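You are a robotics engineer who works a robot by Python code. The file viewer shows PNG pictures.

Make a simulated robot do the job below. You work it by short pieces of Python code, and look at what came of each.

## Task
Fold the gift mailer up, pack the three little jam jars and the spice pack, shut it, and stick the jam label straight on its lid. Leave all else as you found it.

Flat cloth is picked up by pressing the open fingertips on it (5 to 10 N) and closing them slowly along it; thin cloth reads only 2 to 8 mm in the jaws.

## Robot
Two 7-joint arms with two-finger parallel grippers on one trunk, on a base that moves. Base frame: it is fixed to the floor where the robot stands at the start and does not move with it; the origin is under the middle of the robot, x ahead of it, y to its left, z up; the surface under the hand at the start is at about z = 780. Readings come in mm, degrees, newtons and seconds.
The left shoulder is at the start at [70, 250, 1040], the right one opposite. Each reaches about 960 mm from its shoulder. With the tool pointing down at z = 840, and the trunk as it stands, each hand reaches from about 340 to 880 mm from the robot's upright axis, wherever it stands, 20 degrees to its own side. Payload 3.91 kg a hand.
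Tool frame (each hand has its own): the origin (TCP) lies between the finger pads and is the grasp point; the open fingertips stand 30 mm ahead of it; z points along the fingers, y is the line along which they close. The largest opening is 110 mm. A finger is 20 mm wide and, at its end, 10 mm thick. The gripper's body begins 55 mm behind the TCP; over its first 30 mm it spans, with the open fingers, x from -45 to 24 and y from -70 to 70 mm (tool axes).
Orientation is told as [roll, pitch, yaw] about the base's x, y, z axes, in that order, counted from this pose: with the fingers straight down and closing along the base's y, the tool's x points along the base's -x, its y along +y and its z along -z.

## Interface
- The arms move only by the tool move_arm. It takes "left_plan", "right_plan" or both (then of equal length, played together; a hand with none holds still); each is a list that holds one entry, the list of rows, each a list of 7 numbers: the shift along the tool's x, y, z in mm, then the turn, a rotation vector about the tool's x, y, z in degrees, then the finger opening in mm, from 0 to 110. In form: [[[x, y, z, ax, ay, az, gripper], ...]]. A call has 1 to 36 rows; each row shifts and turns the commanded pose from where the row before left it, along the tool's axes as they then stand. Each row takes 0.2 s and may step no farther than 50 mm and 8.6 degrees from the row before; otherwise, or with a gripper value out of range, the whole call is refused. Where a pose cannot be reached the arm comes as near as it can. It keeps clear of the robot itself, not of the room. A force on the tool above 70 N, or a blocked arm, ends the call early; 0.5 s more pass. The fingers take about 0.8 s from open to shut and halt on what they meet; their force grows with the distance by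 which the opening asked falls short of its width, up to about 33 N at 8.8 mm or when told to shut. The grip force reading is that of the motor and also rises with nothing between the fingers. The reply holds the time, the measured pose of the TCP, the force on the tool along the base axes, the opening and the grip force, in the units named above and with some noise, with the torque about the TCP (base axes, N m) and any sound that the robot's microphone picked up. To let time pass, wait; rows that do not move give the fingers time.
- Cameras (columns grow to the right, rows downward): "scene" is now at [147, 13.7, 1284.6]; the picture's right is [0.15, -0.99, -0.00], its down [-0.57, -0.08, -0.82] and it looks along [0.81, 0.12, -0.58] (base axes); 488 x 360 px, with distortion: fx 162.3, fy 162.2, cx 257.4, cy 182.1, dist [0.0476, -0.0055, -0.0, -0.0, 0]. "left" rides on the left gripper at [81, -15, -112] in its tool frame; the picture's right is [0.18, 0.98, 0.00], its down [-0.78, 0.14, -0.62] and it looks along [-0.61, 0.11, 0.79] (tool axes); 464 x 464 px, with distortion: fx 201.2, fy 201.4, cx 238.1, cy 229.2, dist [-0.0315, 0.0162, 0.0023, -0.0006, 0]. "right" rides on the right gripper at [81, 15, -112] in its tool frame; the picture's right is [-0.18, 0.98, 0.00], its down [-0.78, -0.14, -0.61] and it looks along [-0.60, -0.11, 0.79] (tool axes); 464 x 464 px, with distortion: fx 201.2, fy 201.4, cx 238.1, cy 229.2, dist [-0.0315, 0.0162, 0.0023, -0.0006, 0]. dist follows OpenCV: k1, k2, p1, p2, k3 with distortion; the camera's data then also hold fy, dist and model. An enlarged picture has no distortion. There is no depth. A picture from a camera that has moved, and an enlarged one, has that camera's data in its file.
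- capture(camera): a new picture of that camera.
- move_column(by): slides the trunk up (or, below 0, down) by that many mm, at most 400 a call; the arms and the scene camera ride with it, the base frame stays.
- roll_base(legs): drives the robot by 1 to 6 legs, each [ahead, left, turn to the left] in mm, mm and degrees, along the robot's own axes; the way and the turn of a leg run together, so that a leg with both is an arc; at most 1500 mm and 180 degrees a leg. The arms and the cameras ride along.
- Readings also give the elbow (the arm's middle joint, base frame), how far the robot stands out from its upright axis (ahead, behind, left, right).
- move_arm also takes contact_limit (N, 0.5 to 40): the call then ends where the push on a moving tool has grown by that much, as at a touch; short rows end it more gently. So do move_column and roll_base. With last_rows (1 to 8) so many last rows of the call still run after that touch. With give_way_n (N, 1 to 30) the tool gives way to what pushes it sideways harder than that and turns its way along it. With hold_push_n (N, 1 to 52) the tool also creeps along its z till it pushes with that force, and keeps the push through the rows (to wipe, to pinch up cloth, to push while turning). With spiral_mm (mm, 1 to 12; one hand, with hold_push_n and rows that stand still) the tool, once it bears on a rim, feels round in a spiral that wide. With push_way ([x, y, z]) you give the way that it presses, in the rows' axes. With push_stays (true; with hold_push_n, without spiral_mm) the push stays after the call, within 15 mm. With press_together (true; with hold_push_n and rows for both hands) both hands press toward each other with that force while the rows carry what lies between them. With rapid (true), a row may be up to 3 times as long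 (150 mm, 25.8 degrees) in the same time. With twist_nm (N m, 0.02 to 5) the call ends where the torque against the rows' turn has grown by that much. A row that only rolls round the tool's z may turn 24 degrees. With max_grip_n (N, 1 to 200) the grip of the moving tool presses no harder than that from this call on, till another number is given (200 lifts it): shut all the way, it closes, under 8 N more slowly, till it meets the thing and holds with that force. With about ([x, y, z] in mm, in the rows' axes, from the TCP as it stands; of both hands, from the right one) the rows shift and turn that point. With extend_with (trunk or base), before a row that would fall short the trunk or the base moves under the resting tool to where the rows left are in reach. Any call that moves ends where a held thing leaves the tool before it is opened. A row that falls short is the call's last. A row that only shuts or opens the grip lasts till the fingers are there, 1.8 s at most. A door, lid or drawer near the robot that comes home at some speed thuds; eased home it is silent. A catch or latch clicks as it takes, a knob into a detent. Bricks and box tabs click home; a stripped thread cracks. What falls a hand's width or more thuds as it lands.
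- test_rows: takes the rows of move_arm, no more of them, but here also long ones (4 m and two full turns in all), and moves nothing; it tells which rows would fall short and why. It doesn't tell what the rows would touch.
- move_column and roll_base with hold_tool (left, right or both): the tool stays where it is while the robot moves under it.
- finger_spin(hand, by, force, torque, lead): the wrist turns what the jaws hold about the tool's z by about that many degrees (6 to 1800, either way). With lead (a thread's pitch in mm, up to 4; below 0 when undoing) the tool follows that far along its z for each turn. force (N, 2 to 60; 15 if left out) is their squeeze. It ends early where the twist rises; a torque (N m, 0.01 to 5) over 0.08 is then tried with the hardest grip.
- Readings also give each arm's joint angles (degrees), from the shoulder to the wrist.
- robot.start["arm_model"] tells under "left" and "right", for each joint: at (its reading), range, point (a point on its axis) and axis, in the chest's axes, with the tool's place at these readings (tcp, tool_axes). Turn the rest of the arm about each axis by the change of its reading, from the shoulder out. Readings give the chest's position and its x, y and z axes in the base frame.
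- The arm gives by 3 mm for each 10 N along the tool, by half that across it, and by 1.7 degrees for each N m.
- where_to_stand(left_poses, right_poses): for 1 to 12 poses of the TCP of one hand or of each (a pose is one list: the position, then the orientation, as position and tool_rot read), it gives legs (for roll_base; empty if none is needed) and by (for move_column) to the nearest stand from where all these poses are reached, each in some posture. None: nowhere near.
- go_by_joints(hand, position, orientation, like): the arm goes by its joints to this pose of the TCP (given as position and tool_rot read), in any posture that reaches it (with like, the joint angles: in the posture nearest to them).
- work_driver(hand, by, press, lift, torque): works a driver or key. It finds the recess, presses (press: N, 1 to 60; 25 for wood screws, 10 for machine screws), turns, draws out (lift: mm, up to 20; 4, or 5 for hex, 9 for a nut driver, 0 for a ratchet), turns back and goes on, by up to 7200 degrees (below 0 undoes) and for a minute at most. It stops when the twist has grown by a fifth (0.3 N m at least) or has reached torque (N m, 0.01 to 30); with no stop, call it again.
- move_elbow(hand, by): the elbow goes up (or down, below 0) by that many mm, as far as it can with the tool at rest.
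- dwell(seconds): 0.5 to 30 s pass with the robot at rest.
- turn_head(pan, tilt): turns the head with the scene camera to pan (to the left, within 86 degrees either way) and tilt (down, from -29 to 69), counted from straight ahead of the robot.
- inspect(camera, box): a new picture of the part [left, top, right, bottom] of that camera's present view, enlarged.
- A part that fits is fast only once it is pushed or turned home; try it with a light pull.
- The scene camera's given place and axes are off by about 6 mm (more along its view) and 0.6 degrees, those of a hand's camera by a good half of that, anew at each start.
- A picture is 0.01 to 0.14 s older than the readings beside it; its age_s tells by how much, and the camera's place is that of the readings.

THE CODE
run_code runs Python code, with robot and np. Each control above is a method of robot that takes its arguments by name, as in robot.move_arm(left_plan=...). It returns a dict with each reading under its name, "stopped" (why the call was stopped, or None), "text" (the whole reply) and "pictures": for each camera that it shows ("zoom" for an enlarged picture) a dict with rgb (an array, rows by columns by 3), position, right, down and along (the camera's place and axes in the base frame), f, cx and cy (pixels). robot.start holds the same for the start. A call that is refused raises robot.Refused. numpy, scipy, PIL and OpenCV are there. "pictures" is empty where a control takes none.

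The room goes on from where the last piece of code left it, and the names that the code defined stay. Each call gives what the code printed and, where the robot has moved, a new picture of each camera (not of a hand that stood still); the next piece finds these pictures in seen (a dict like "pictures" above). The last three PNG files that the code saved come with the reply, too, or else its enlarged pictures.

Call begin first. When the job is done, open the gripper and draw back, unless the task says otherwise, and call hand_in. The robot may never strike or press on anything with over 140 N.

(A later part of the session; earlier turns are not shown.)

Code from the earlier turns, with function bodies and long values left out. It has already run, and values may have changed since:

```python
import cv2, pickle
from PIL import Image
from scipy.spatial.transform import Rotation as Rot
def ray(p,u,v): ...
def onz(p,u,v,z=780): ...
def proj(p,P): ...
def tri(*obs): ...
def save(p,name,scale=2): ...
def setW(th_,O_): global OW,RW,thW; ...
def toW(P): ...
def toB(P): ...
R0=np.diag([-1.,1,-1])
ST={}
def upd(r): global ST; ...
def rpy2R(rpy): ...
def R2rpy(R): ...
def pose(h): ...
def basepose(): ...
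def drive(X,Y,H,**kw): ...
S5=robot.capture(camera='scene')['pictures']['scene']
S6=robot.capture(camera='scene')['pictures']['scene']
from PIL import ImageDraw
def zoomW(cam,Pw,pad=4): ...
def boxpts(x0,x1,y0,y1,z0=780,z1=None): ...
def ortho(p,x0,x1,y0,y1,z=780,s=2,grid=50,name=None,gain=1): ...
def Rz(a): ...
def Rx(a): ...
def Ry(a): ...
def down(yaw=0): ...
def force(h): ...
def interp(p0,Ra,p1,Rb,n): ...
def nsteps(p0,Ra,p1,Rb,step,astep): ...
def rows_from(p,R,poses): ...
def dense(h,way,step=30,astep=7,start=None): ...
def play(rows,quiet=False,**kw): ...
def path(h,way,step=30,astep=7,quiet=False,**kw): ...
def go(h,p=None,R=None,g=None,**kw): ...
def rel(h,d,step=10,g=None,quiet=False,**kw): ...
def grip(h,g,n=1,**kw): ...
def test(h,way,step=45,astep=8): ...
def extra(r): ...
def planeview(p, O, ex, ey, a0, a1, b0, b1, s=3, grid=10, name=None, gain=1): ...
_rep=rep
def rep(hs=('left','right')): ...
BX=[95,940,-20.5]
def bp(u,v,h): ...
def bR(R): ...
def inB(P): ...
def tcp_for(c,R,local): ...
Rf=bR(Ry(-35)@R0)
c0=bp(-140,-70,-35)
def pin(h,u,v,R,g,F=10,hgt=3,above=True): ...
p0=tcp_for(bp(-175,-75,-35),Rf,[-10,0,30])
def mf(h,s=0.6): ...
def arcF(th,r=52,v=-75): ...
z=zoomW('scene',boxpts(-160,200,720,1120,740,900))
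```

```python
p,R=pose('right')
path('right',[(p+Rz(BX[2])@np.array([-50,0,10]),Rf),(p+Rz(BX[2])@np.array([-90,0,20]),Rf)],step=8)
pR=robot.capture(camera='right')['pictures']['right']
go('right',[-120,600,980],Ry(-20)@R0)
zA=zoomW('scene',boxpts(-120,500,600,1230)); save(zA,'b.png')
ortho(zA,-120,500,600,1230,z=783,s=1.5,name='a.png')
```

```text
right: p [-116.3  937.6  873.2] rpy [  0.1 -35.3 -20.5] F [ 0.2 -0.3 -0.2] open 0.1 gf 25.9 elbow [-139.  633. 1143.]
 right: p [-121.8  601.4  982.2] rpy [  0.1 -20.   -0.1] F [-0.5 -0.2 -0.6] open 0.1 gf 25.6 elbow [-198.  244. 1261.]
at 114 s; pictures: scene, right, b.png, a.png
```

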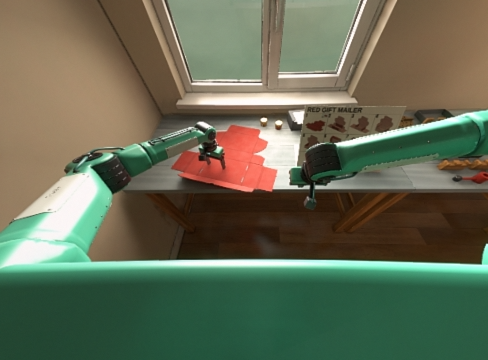

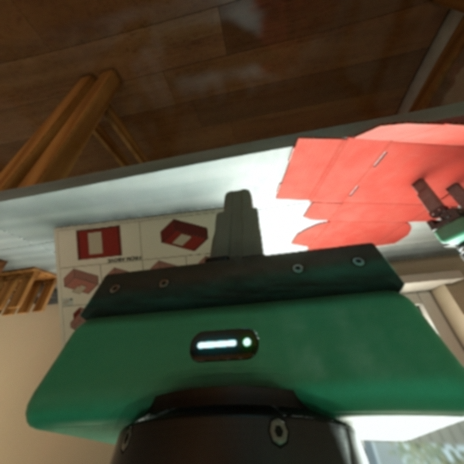

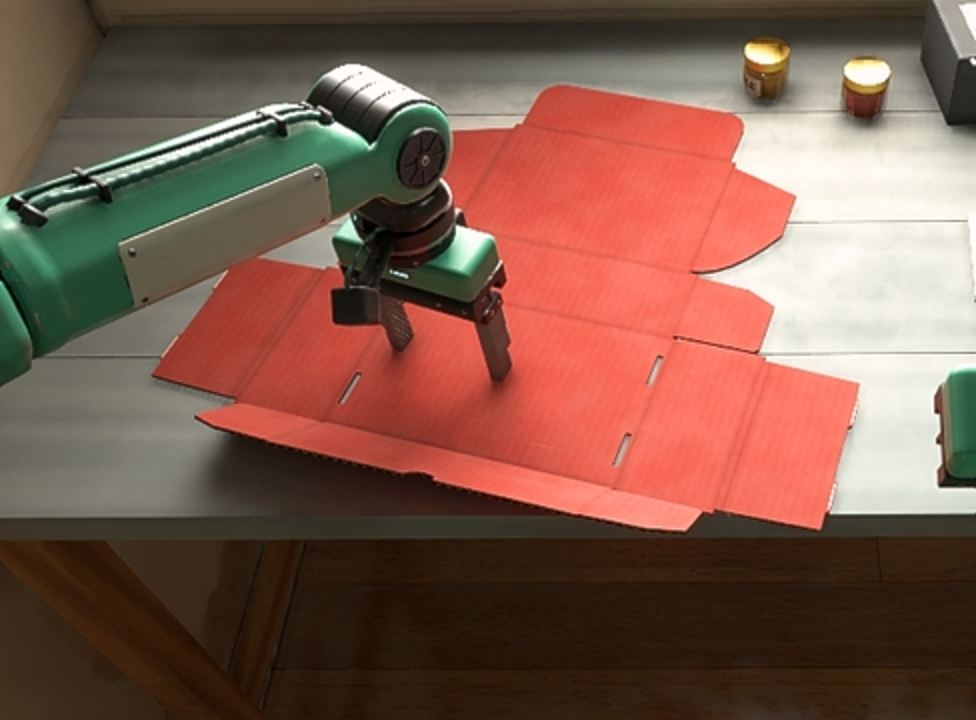

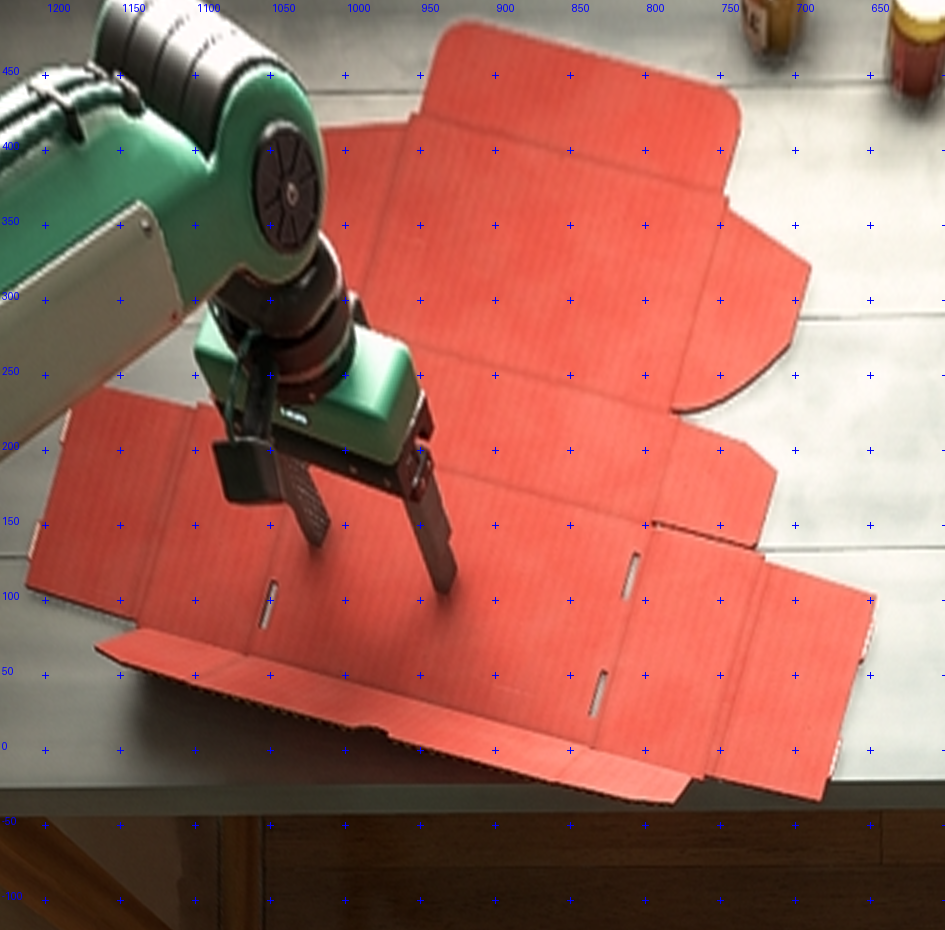

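```python
def px2W(u,v,x1=500,y1=1230,s=1.5): return np.array([x1-v/s,y1-u/s])
FL,FR,BR=px2W(247,655),px2W(594,748),px2W(653,522)
ang=np.degrees(np.arctan2(*(FL-FR)[::-1]))-90; print(ang,np.linalg.norm(FL-FR),np.linalg.norm(BR-FR))
c=(FL+BR)/2; print(c)
BX=[c[0],c[1],ang]
def boxview(p,u0,u1,v0,v1,h=3,s=3,grid=20,name=None,gain=1):
    # picture: right = -v (labelled as -v), up = u
    return planeview(p,bp(0,0,h),Rz(BX[2])@[0,-1,0],Rz(BX[2])@[1,0,0],-v1,-v0,u0,u1,s=s,grid=grid,name=name,gain=gain)
z1=zoomW('scene',[bp(u,v,0) for u in(-100,160) for v in (-300,-60)])
boxview(z1,-100,160,-300,-60,s=4,name='a.png')
z2=zoomW('scene',[bp(u,v,0) for u in(130,390) for v in (-200,120)])
boxview(z2,130,390,-200,120,s=3,name='b.png')
```

```text
-15.003332230311557 239.49762234959886 155.7162661880754
[107.7 930. ]
at 114 s; pictures: a.png, b.png
```

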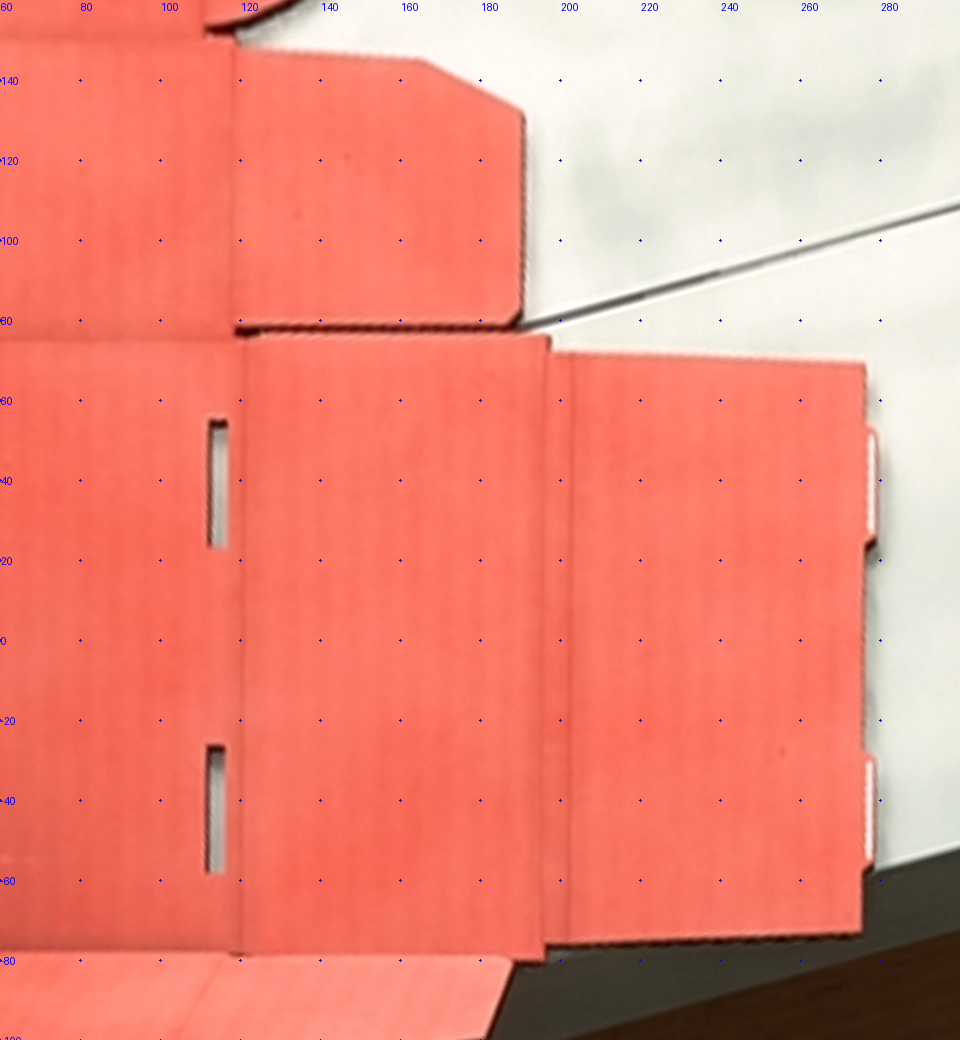

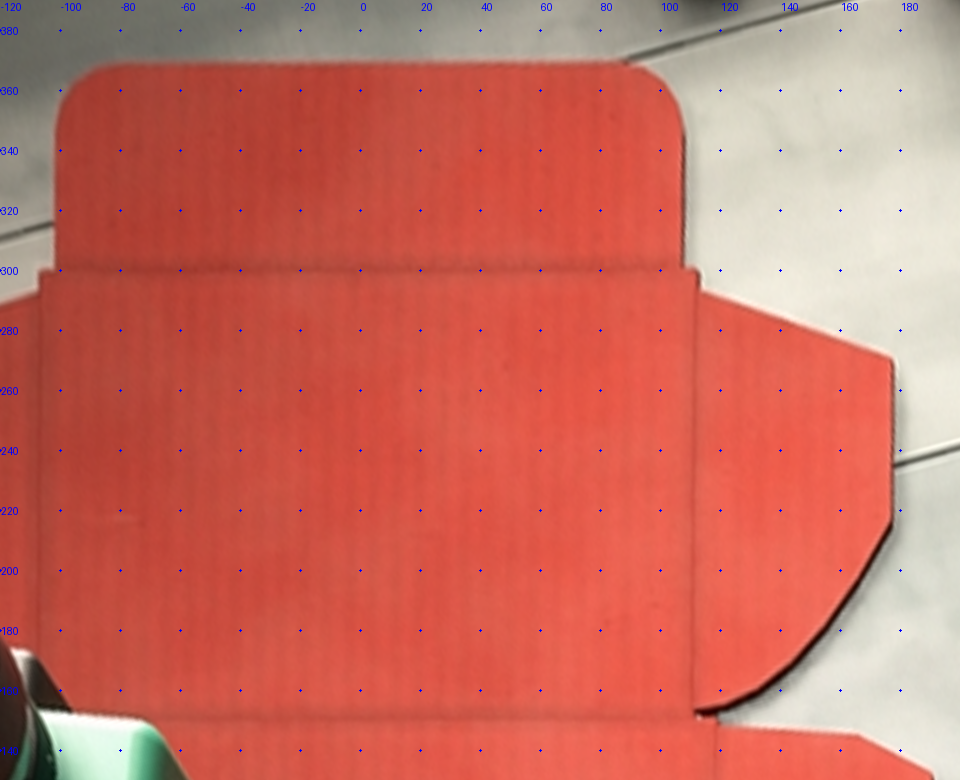

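```python
from scipy.optimize import least_squares
A0=dict(F=0,B=0,L=0,T=0,DL=0,DR=0,EFL=0,EFR=0,EBL=0,EBR=0,SL=0,SR=0,PL=0,PR=0,IL=0,IR=0)
HU,HV,HE=76.5,118.7,116.0
PAN={}
def mir(poly,su=1,sv=1): return [(su*a,sv*b) for a,b in poly]
PAN['base']=(None,None,None,[(HU,HV),(HU,-HV),(-HU,-HV),(-HU,HV)])
PAN['F']=('base',(-HU,0),(0,1),[(-HU,HE),(-151,HE),(-151,11),(-141,0),(-151,-11),(-151,-HE),(-HU,-HE)])
PAN['B']=('base',(HU,0),(0,-1),[(HU,HE),(151.5,HE),(151.5,-HE),(HU,-HE)])
PAN['L']=('B',(151.5,0),(0,-1),[(151.5,109.3),(301,109.3),(301,-109.3),(151.5,-109.3)])
PAN['T']=('L',(301,0),(0,-1),[(301,105),(349,105),(364,98.5),(370.5,83),(370.5,-83),(364,-98.5),(349,-105),(301,-105)])
ear=[(79.5,HE),(79.5,186),(82.5,189),(133,189),(146,163),(149,HE)]
dust=[(153.5,109.3),(160,128),(175,146),(195,162),(216,175.5),(271,175.5),(294,109.3)]
for n,s in (('L',1),('R',-1)):
    PAN['D'+n]=('L',(0,s*109.3),(s,0),mir(dust,1,s))
    PAN['EF'+n]=('F',(0,s*HE),(s,0),mir(ear,-1,s))
    PAN['EB'+n]=('B',(0,s*HE),(s,0),mir(ear,1,s))
    PAN['S'+n]=('base',(0,s*HV),(s,0),mir([(77.5,HV),(77.5,194.2),(-77.5,194.2),(-77.5,HV)],1,s))
    PAN['P'+n]=('S'+n,(0,s*194.2),(s,0),mir([(73,194.2),(73,200.7),(-73,200.7),(-73,194.2)],1,s))
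    PAN['I'+n]=('P'+n,(0,s*200.7),(s,0),mir([(73,200.7),(71,273.7),(55,273.7),(54,277),(27,277),(26,273.7),(-26,273.7),(-27,277),(-54,277),(-55,273.7),(-71,273.7),(-73,200.7)],1,s))
def panT(n,A):
    par,pt,ax,_=PAN[n]
    if par is None: return np.eye(3),np.zeros(3)
    Rp,tp=panT(par,A); R=Rot.from_rotvec(np.radians(A[n])*np.array([*ax,0.])).as_matrix(); q=np.array([*pt,0.])
    return Rp@R, Rp@(q-R@q)+tp
def pp(n,u,v,w=0,A=None):  # point of panel n (flat coords, w = off mid-plane to the inside) in box coords
    R,t=panT(n,A or ANG); return R@np.array([u,v,w],float)+t+[0,0,1.5]
def b2W(q,B=None):
    B=B if B is not None else BX
    return np.array([B[0],B[1],780.])+np.array(q,float)@Rz(B[2]).T
def overlay(p,name,A=None,B=None,sc=2,w=1.5,only=None,gain=1):
    I=Image.fromarray(np.clip(p['rgb'].astype(float)*gain,0,255).astype(np.uint8)); I=I.resize((int(I.width*sc),int(I.height*sc)),Image.BICUBIC); d=ImageDraw.Draw(I)
    for n in (only or PAN):
        poly=np.array([pp(n,a,b,w,A) for a,b in PAN[n][3]]); poly=np.vstack([poly,poly[:1]])
        pts=np.vstack([np.linspace(poly[i],poly[i+1],8) for i in range(len(poly)-1)])
        uv=(proj(p,toB(b2W(pts,B)))+0.5)*sc-0.5
        d.line([tuple(x) for x in uv],fill=(0,255,255),width=1)
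    I.save(name)
def fit(obs,free,sc=2,box=True):
    # obs: (picture, panel, u, v, w, px, py) with px,py in the saved (scaled) picture
    global BX
    def un(x):
        B=list(x[:3]) if box else BX; A=dict(ANG); A.update(zip(free,x[3 if box else 0:])); return B,A
    def res(x):
        B,A=un(x); return np.concatenate([(proj(p,toB(b2W(pp(n,u,v,w,A),B)))[0]+0.5)*sc-0.5-[a,b] for p,n,u,v,w,a,b in obs])
    s=least_squares(res,(list(BX) if box else [])+[ANG[k] for k in free],diff_step=1e-4,x_scale=1.0)
    B,A=un(s.x); BX=[float(b) for b in B]; ANG.update({k:float(v) for k,v in A.items()})
    print('BX',np.array(BX),{k:round(ANG[k],1) for k in free},'res',s.fun.round(0))
ANG=dict(A0); ANG['F']=32
fit([(zA,'IL',-71,273.7,1.5,153,377),(zA,'IR',-71,-273.7,1.5,823,528),(zA,'IR',71,-273.7,1.5,859,383),(zA,'DR',271,-175.5,1.5,795,195),(zA,'base',76.5,-118.7,1.5,678,338),(zA,'EFL',-133,189,1.5,195,415),(zA,'EFR',-133,-189,1.5,688,530)],['F'])
overlay(zA,'a.png')
Sn=seen['scene']
for nm,o in [('card TL',[(S5,211,151),(S6,313.5,164.5),(Sn,304,106)]),('card TR',[(S5,306.5,152),(S6,423.5,167),(Sn,406,107)]),('card BL',[(S6,302,221.5),(Sn,296.5,166)]),('sill L',[(S6,172,142),(S5,112,158),(Sn,177,104)])]:
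    X,e=tri(*o); print(nm,toW(X),e)
```

```text
BX [106.2 928.7 -14.9] {'F': 40.9} res [-0. -1. -2.  1. -0. -1.  1.  1. -3.  1.  3.  1.  2. -0.]
card TL [ 252.2  538.7 1047. ] [2.8, 7.2, 6.4]
card TR [ 236.8  114.9 1045.8] [1.2, 1.9, 1.6]
card BL [ 99.6 551.  817.6] [1.0, 1.0]
sill L [ 565.  1269.5  879.5] [5.7, 3.8, 5.6]
at 114 s; pictures: a.png
```

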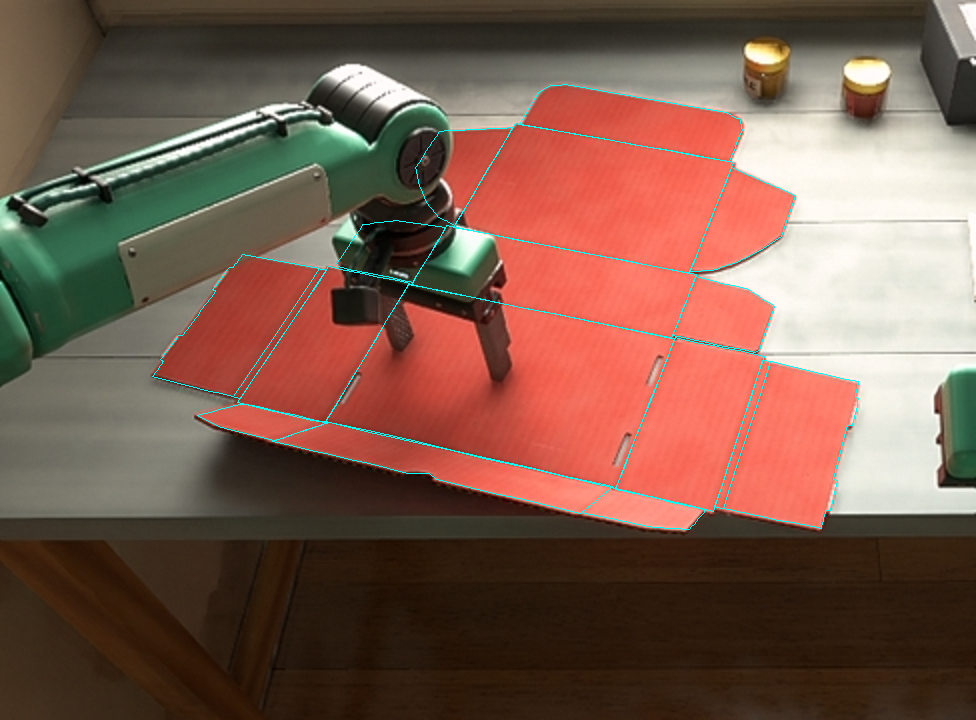

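```python
def segd(P,a,b):
    t=np.clip(((P-a)@(b-a))/((b-a)@(b-a)),0,1); return np.linalg.norm(P-(a+t[:,None]*(b-a)),axis=1)
CARD=np.array([np.array([100+150*t,y,780+270*t]) for t in np.linspace(0,1,15) for y in np.linspace(115,545,23)])
def clear(h):
    p,R=pose(h); e=toW(ST[h+'_elbow']); w=p-190*R[:,2]
    ch=np.array(ST['chest position']); ax=np.array(ST['chest axes'])
    if ax[0,1]*np.sin(np.radians(ST['robot x, y, heading'][2]))<0: ax=ax.T
    s=toW(ch+ax[0]*66+ax[1]*(250 if h=='left' else -250))
    dc=min((segd(CARD,s,e)-70).min(),(segd(CARD,e,w)-55).min(),(segd(CARD,w,p-70*R[:,2])-62).min())
    return round(dc), round(1420-max(e[1]+78,w[1]+60))
def rep(hs=('left','right')):
    _rep(hs)
    for h in hs:
        c=clear(h)
        if min(c)<70: print('  !!! clearance card/wall',h,c)
CAL=[]
def snap(cam):
    p=robot.capture(camera=cam)['pictures'][cam]; p['cam']=cam; return p
rel('left',[0,0,60],step=15)
upd(robot.move_column(by=100))
drive(-500,730,0)
for pos,yaw in [([170,940,1050],0),([130,930,1030],-50),([100,900,1030],-100),([130,960,1080],35)]:
    go('left',pos,down(yaw),110); upd(robot.dwell(seconds=0.5)); CAL.append(snap('left'))
go('left',[0,1060,1150],down(0),110)
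for c in CAL: pass
overlay(CAL[0],'a.png');overlay(CAL[2],'b.png');overlay(CAL[3],'c.png')
```

```text
left: p [127.5 984.5 866.9] rpy [  0.1  -0.2 -20.6] F [-0.4 -0.   0.9] open 79.8 gf 0.2 elbow [-177. 1191. 1122.]
drive None [-496.1  733.9   -0.1] [759.0, 290.0, 518.0, 586.0]
 left: p [ 170.3  940.9 1051.6] rpy [ 0.1  0.  -0.3] F [0.5 0.4 0.5] open 109.9 gf 0.1 elbow [-103. 1197. 1255.]
 left: p [ 130.5  929.3 1027.8] rpy [ -0.1  -0.2 -49.9] F [ 0.3 -0.2 -0.6] open 109.9 gf 0.1 elbow [-114. 1215. 1248.]
 left: p [  99.5  900.3 1030.5] rpy [  -0.3   -0.1 -100. ] F [1.  0.9 0. ] open 109.9 gf 0.0 elbow [-111. 1208. 1254.]
 left: p [ 130.9  958.4 1081.5] rpy [-0.  -0.2 34.9] F [-0.1  0.5  0.6] open 109.9 gf 0.1 elbow [-126. 1230. 1257.]
 left: p [  -2.7 1062.6 1148.5] rpy [ 0.2 -0.1  0. ] F [ 0.4  0.3 -0.6] open 109.9 gf 0.0 elbow [-254. 1335. 1306.]
  !!! clearance card/wall left (538, 7)
at 132 s; pictures: scene, right, left, a.png, b.png, c.png
```

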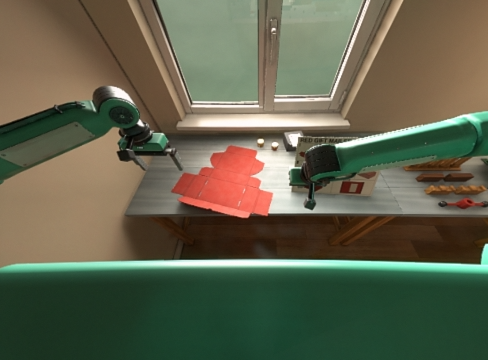

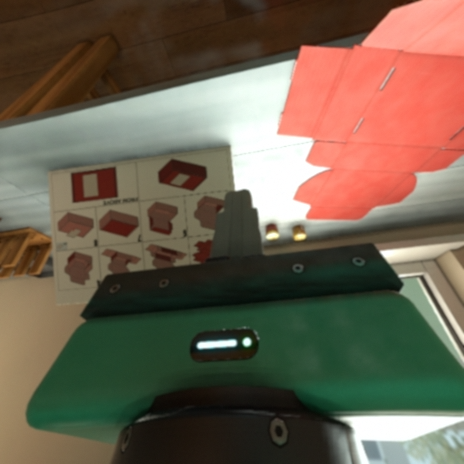

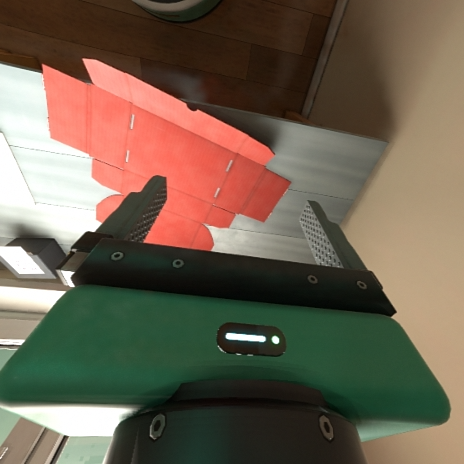

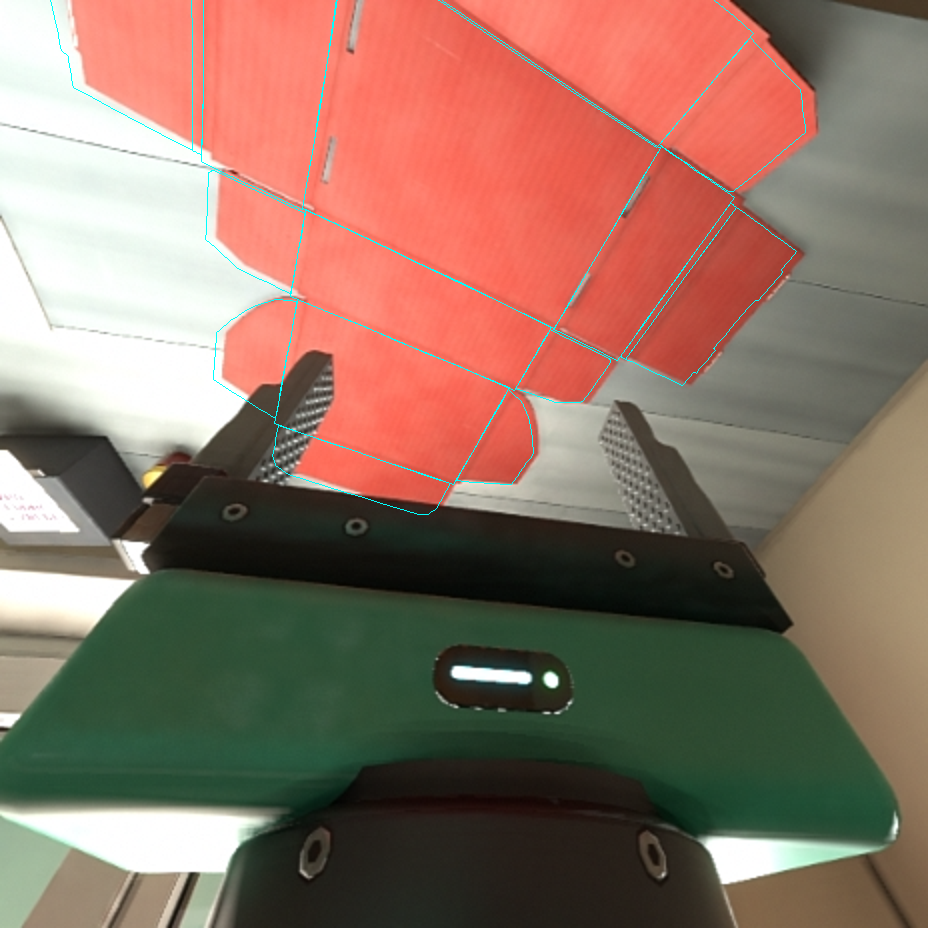

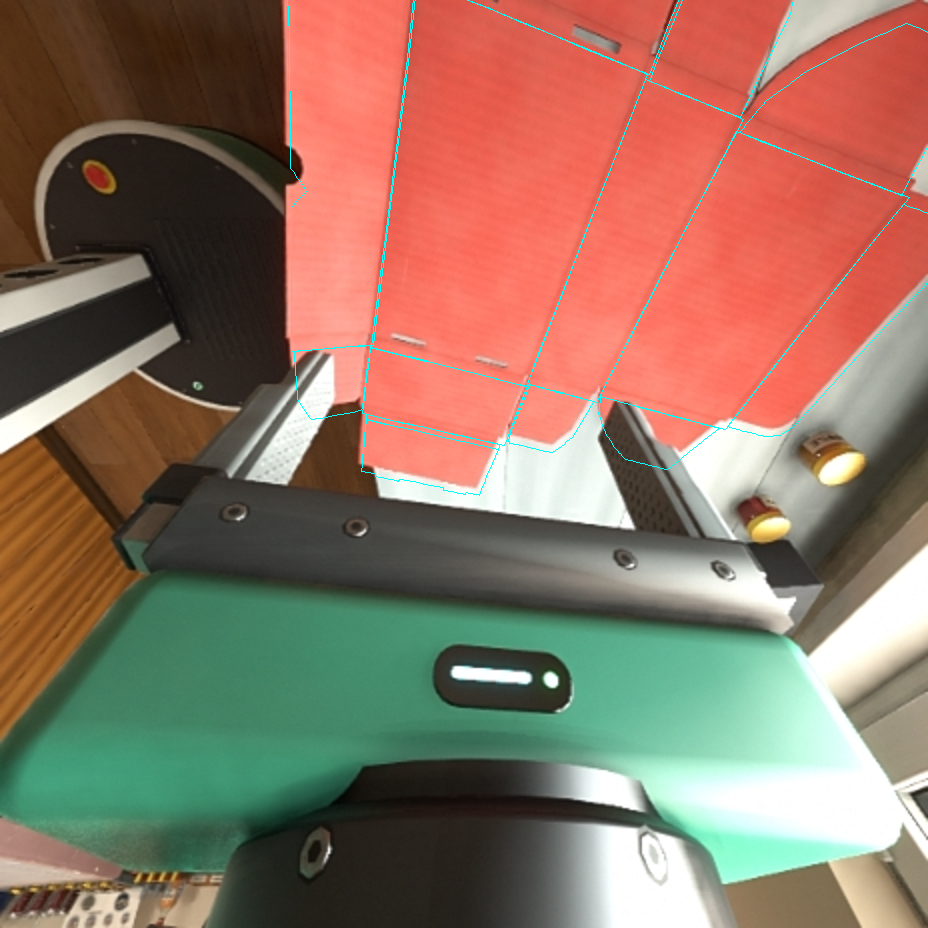

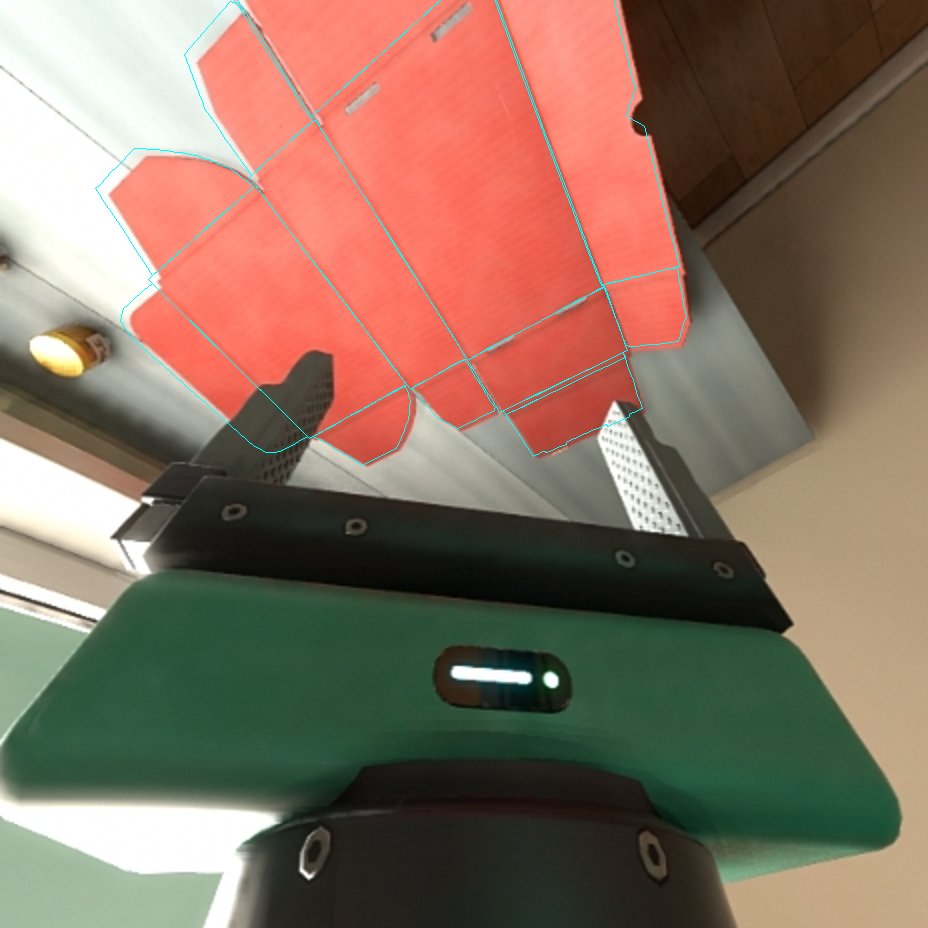

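```python
drive(-480,680,0)
def shoulder(h):
    x,y,hd=basepose(); return np.array([x,y,ST['chest position'][2]])+Rz(hd)@np.array([70,250 if h=='left' else -250,0])
def pred_elbow(h,p,R):
    s=shoulder(h); w=p-190*R[:,2]; d=np.linalg.norm(w-s); n=(w-s)/d
    a=min((d*d+400.5**2-370.5**2)/(2*d),400.5); r=np.sqrt(max(400.5**2-a*a,0))
    o=Rz(basepose()[2])@np.array([0,1. if h=='left' else -1.,0]); o=o-n*(o@n); o/=np.linalg.norm(o)
    return s,s+a*n+r*o,w,d
def pred_clear(h,p,R):
    s,e,w,d=pred_elbow(h,p,R)
    cam=p+R@np.array([81,-15 if h=='left' else 15,-112.])
    dc=min((segd(CARD,s,e)-70).min(),(segd(CARD,e,w)-55).min(),(segd(CARD,w,p-70*R[:,2])-62).min(),(np.linalg.norm(CARD-cam,axis=1)-30).min())
    return round(dc), round(1420-max(e[1]+78,w[1]+60)), round(d)
def precheck(h,poses,lim=20):
    c=np.array([pred_clear(h,q,Q) for q,Q,_ in poses])
    if c[:,:2].min()<lim or c[:,2].max()>765: raise RuntimeError(f'{h} precheck: card {c[:,0].min()} wall {c[:,1].min()} reach {c[:,2].max()}')
def path(h,way,step=30,astep=7,quiet=False,lim=20,**kw):
    p,R=pose(h); ps=dense(h,way,step,astep); precheck(h,ps,lim)
    return play({h:rows_from(p,R,ps)},quiet=quiet,**kw)
print(pred_elbow('right',*pose('right'))[1],toW(ST['right_elbow']))
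for pan,tilt in [(0,55),(25,60)]:
    upd(robot.turn_head(pan=pan,tilt=tilt)); z=zoomW('scene',boxpts(-60,500,630,1230)); z['cam']='scene'; CAL.append(z)
go('right',[0,640,1130],down(0),110)
for pos,yaw in [([110,800,1050],0),([90,830,1030],50),([60,830,1030],100),([80,800,1060],-35)]:
    go('right',pos,down(yaw),110); upd(robot.dwell(seconds=0.5)); CAL.append(snap('right'))
go('right',[0,640,1130],down(0),0)
```

```text
drive None [-480.7  683.3    0.2] [549.0, 290.0, 685.0, 585.0]
[-126.7  159.9 1270.9] [-101.2  171.9 1362.6]
 right: p [  -0.4  639.4 1131.2] rpy [-0.2 -0.1 -0.2] F [-0.5 -0.8 -0.2] open 110.1 gf 0.0 elbow [ -40.  275. 1385.]
 right: p [ 108.9  799.8 1049.9] rpy [0.4 0.  0.2] F [0.1 0.4 0.8] open 110.1 gf 0.1 elbow [  -8.  453. 1317.]
 right: p [  90.7  827.5 1026.8] rpy [ 0.2  0.  50.2] F [-0.3  0.   0.1] open 110.1 gf 0.0 elbow [ -12.  481. 1302.]
  >> right hand out of reach, approached as far as the arm can: row 4 (row 4: joint 7 at its end (1 is at the shoulder); short by 2.0 mm and 3.0 degrees)
 right: p [  77.6  826.4 1028.7] rpy [ 0.  -0.1 71.5] F [ 0.1  0.2 -0.6] open 110.1 gf 0.1 elbow [ -11.  476. 1314.]
 right: p [  78.8  801.1 1062.1] rpy [  0.   -0.4 -34.6] F [-0.2  0.7 -0.7] open 110.1 gf 0.2 elbow [ -10.  449. 1337.]
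 right: p [   0.4  641.5 1127.8] rpy [-0.1  0.4 -0.2] F [-0.2 -0.5  0. ] open 0.0 gf 23.8 elbow [ -38.  276. 1389.]
at 152 s; pictures: scene, right, left, 140_zoom.png, 143_zoom.png
```

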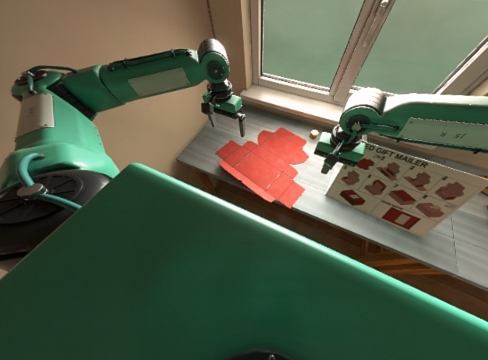

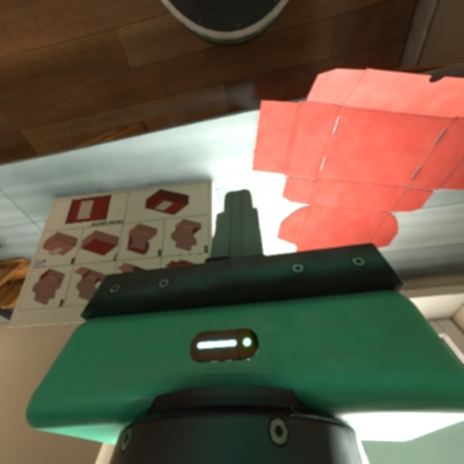

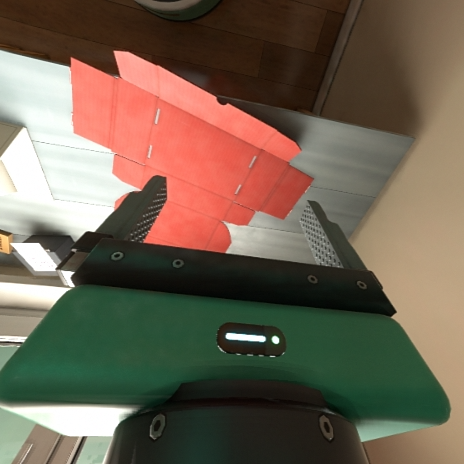

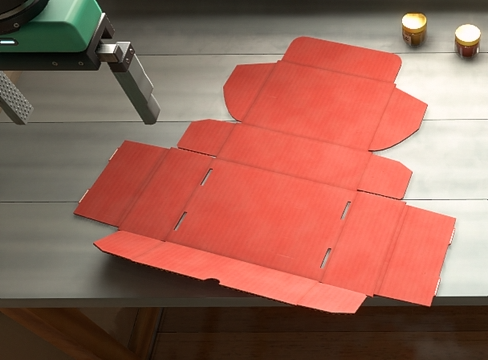

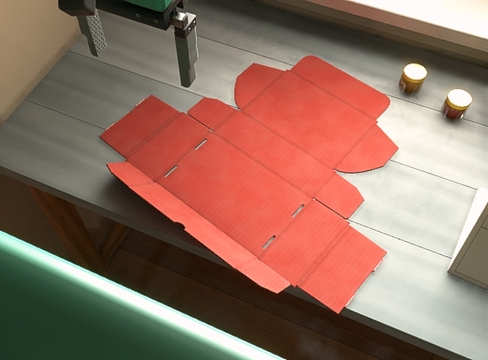

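```python
from scipy.ndimage import map_coordinates, gaussian_filter
OFF={c:np.zeros(6) for c in('scene','left','right')}
CAMAX={}
def corr(p,off=None):
    # returns picture dict with corrected pose; offsets live in the un-zoomed camera's frame
    if p.get('done'): return p
    o=OFF[p['cam']] if off is None else off[p['cam']]
    M=np.stack([p['right'],p['down'],p['along']],1); F=p.get('frame',M)
    dR=F@Rot.from_rotvec(np.radians(o[3:])).as_matrix()@F.T
    q=dict(p); q['position']=np.array(p['position'])+F@o[:3]; M2=dR@M
    q['right'],q['down'],q['along']=M2.T; q['done']=True; return q
print(np.stack([CAL[4][k] for k in('right','down','along')]).round(3).tolist(), CAL[4]['cx'],CAL[4]['cy'],CAL[4]['f'])
print(np.stack([CAL[5][k] for k in('right','down','along')]).round(3).tolist(), np.stack([seen['scene'][k] for k in('right','down','along')]).round(3).tolist())
def outline_samples(names,ds=8):
    S=[]
    for n in names:
        poly=np.array(PAN[n][3],float); c=poly.mean(0)
        for i in range(len(poly)):
            a,b=poly[i],poly[(i+1)%len(poly)]; L=np.linalg.norm(b-a)
            if L<12: continue
            t=(b-a)/L; nn=np.array([t[1],-t[0]]); 
            if nn@((a+b)/2-c)<0: nn=-nn
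            for s in np.arange(5,L-4,ds):
                q=a+t*s; o=q+nn*7
                if any(cv2.pointPolygonTest(np.array(PAN[m][3],np.float32),(float(o[0]),float(o[1])),False)>=0 for m in PAN): continue
                S.append((n,q,t,nn))
    return S
def model_pts(S,A,B,w=1.5,scale=1):
    T={n:panT(n,A) for n in set(s[0] for s in S)}
    f=lambda n,q:T[n][0]@np.array([q[0],q[1],w])+T[n][1]
    P=np.array([f(n,q) for n,q,t,nn in S])*scale+[0,0,1.5]; Pt=np.array([f(n,q+t) for n,q,t,nn in S])*scale+[0,0,1.5]; Pn=np.array([f(n,q+nn) for n,q,t,nn in S])*scale+[0,0,1.5]
    return [toB(b2W(x,B)) for x in (P,Pt,Pn)]
def handmask(p):
    m=np.zeros(p['rgb'].shape[:2],np.uint8)
    if p['cam']!='scene' and p.get('dist') is not None:
        poly=np.array([(0,464),(0,370),(55,265),(75,225),(145,168),(175,170),(175,215),(165,238),(300,255),(292,195),(325,195),(385,265),(464,350),(464,464)])
        if p['cam']=='right': poly[:,0]=476-poly[:,0]
        cv2.fillPoly(m,[poly.astype(np.int32)],1)
    return m
def match(p,S,A,B,rng,scale=1):
    q=corr(p); P,Pt,Pn=model_pts(S,A,B,scale=scale); uv=proj(q,P); t=proj(q,Pt)-uv; t/=np.linalg.norm(t,axis=1)[:,None]
    n=np.stack([t[:,1],-t[:,0]],1); n*=np.sign(((proj(q,Pn)-uv)*n).sum(1))[:,None]
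    im=p['rgb'].astype(float); red=gaussian_filter(im[...,0]-im[...,1],0.6); m=handmask(p); H,Wd=red.shape
    ss=np.arange(-rng,rng+.01,0.25); out=[]
    for i in range(len(S)):
        X=uv[i]+ss[:,None]*n[i]
        if X.min()<1 or X[:,0].max()>Wd-2 or X[:,1].max()>H-2: continue
        if m[X[:,1].astype(int),X[:,0].astype(int)].any(): continue
        pr=map_coordinates(red,[X[:,1],X[:,0]],order=1); hi,lo=pr[:3].mean(),pr[-3:].mean()
        if hi<55 or lo>0.4*hi: continue
        k=np.where(pr<(hi+lo)/2)[0][0]
        if k==0: continue
        s=ss[k-1]+0.25*(pr[k-1]-(hi+lo)/2)/(pr[k-1]-pr[k]); out.append((i,uv[i]+s*n[i],n[i]))
    return out
S=outline_samples([n for n in PAN if n!='base'])
scale=1.
for rng in (9,6,4,3):
    M=[match(p,S,ANG,BX,rng,scale) for p in CAL]
    def un(x): return {c:x[6*i:6*i+6] for i,c in enumerate(('scene','left','right'))},x[18:21],dict(ANG,F=x[21]),x[22]
    def res(x):
        off,B,A,sc=un(x); P=model_pts(S,A,B,scale=sc)[0]; R=[]
        for p,m in zip(CAL,M):
            uv=proj(corr(p,off),P[[a[0] for a in m]]); R.append(((uv-np.array([a[1] for a in m]))*np.array([a[2] for a in m])).sum(1))
        pri=[off['scene']/[5,5,7,.5,.5,.5],off['left']/[3,3,3,.3,.3,.3],off['right']/[3,3,3,.3,.3,.3]]
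        return np.concatenate(R+pri)
    s=least_squares(res,np.r_[OFF['scene'],OFF['left'],OFF['right'],BX,ANG['F'],scale],loss='soft_l1',f_scale=0.7)
    OFF,B,A,scale=un(s.x); BX=list(B); ANG=A
    print(rng,[len(m) for m in M],np.abs(s.fun[:-18]).mean().round(2),np.array(BX),A['F'].round(1),round(scale,4))
print({k:v.round(2).tolist() for k,v in OFF.items()})
overlay(corr(CAL[2]),'a.png');overlay(corr(CAL[7]),'b.png');overlay(corr(CAL[5]),'c.png')
```

```text
[[-0.608, -0.794, 0.0], [-0.652, 0.499, -0.571], [0.453, -0.347, -0.821]] 433.3 167.2 607.5
[[-0.216, -0.976, -0.001], [-0.848, 0.188, -0.496], [0.484, -0.106, -0.868]] [[-0.216, -0.976, -0.0], [-0.848, 0.188, -0.495], [0.484, -0.107, -0.869]]
9 [107, 96, 74, 131, 219, 215, 85, 79, 88, 105] 0.39 [104.9 938.  -15.3] 40.6 1.0034
6 [121, 106, 90, 137, 224, 221, 91, 94, 97, 122] 0.33 [105.  938.5 -15.4] 40.6 1.0037
4 [125, 108, 101, 140, 227, 225, 94, 97, 100, 126] 0.31 [105.  938.5 -15.4] 40.6 1.0039
3 [127, 102, 106, 140, 227, 227, 92, 98, 96, 123] 0.25 [105.1 938.6 -15.4] 40.6 1.004
{'scene': [-3.67, 4.3, 0.46, 0.19, -0.29, 0.16], 'left': [1.14, 1.63, -2.07, -0.18, -0.08, 0.13], 'right': [0.46, -2.29, -0.89, -0.58, -0.32, -0.08]}
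at 152 s; pictures: a.png, b.png, c.png
```

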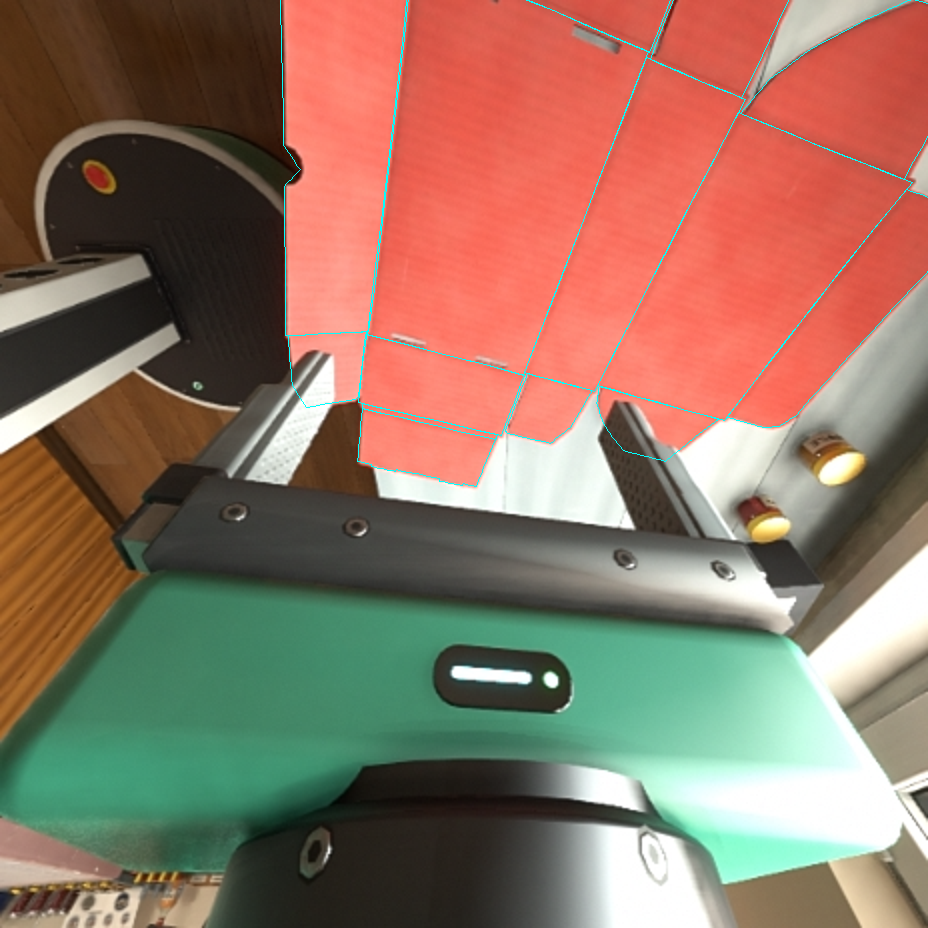

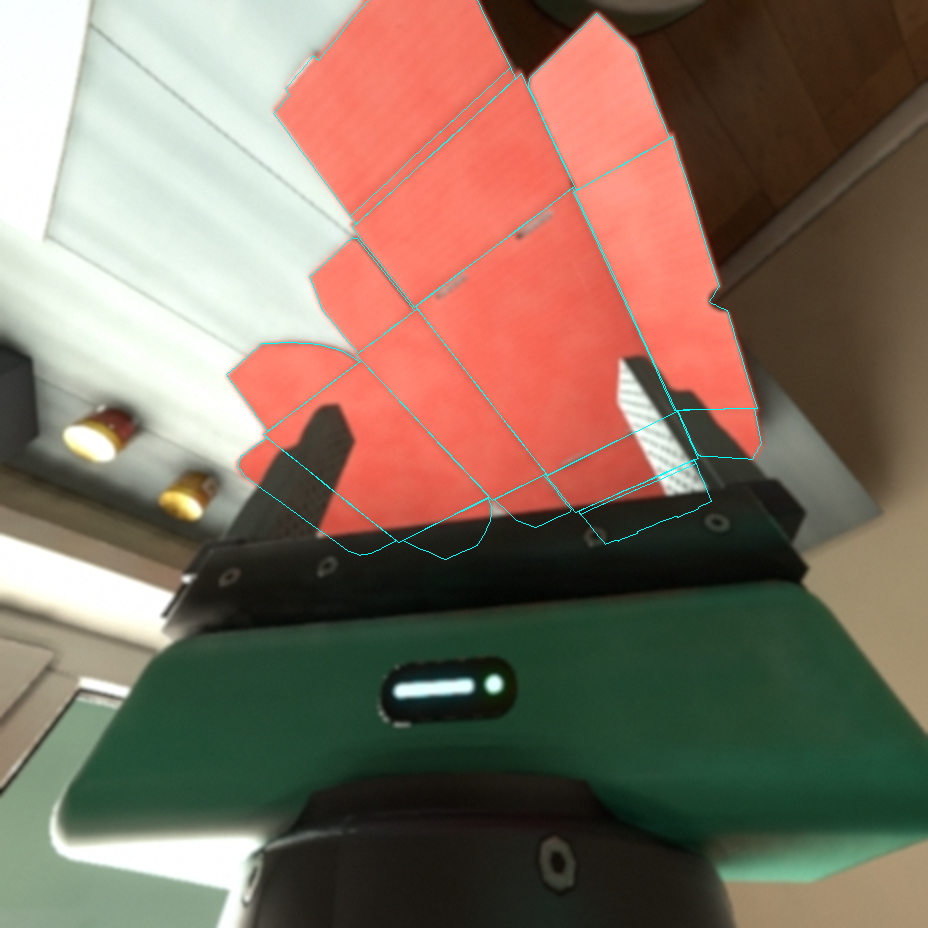

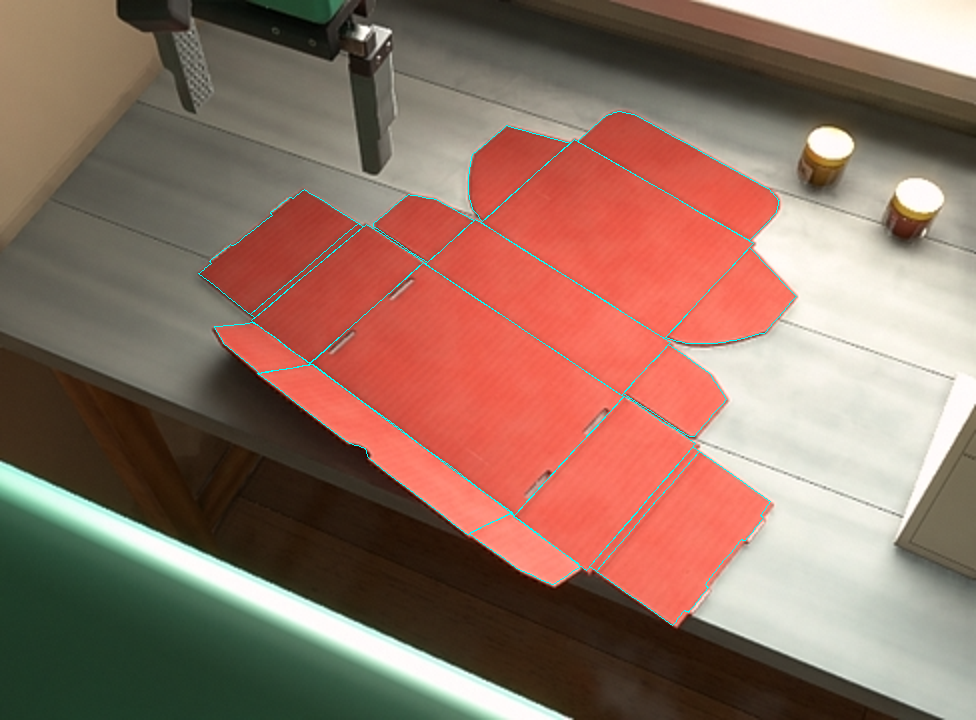

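```python
def snap(cam):
    p=robot.capture(camera=cam)['pictures'][cam]; p['cam']=cam; return corr(p)
def zoomW(cam,Pw,pad=4):
    p=snap(cam); c=proj(p,[toB(q) for q in Pw]); H,Wd=p['rgb'].shape[:2]
    b=[max(0,int(c[:,0].min()-pad)),max(0,int(c[:,1].min()-pad)),min(Wd,int(c[:,0].max()+pad+1)),min(H,int(c[:,1].max()+pad+1))]
    z=robot.inspect(camera=cam,box=b)['pictures']['zoom']; z['cam']=cam; return corr(z)
def zoomB(u0,u1,v0,v1,h0=0,h1=80,cam='scene'): return zoomW(cam,[bp(u,v,h) for u in(u0,u1) for v in(v0,v1) for h in(h0,h1)])
BX=[float(b) for b in BX]
upd(robot.turn_head(pan=15,tilt=52))
go('left',bp(122,15,250),bR(down(-90)),16)
pin('left',122,15,down(-90),16,F=20,above=False)
Rf=bR(Ry(-45)@R0)
c0=pp('F',-76.5-45,15,-1.5)
print(c0)
pa=tcp_for(b2W(c0+[-50,0,5]),Rf,[-10,0,30])
path('right',[([-90,800,1050],bR(Ry(-25)@R0),0),(pa+[-10,0,80],Rf),(pa,Rf)])
z=zoomB(-200,200,-280,280,0,200); overlay(z,'a.png')
```

```text
left: p [ 226.7  918.4 1030.2] rpy [   0.1   -0.  -105.3] F [-0.4  0.5  0.1] open 16.5 gf 0.0 elbow [ -77. 1136. 1255.]
  >> stopped in row 4 (left hand): the force on the tool changed by as much as was asked; the commanded pose now lies on the row's line, as far along as the tool got
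  STOP: stopped in row 4 (left hand): the force on the tool changed by as much as was asked; the commanded pose now lies on the row's line, as far along as the tool got
 left: p [227.8 917.7 812.2] rpy [   0.     0.  -105.3] F [-5.2  0.7 20.6] open 16.5 gf 0.4 elbow [ -83. 1062. 1154.]
[-111.7   15.    29.6]
  >> right hand out of reach, approached as far as the arm can: row 12 (row 12: the arm would meet the robot's body; short by 15.0 mm and 1.0 degrees)
 right: p [-86.4 902.5 981.6] rpy [ -0.3 -35.2 -15.4] F [-1.1 -0.6  0.2] open 0.0 gf 23.9 elbow [ -60.  607. 1253.]
at 166 s; pictures: scene, right, left, a.png
```

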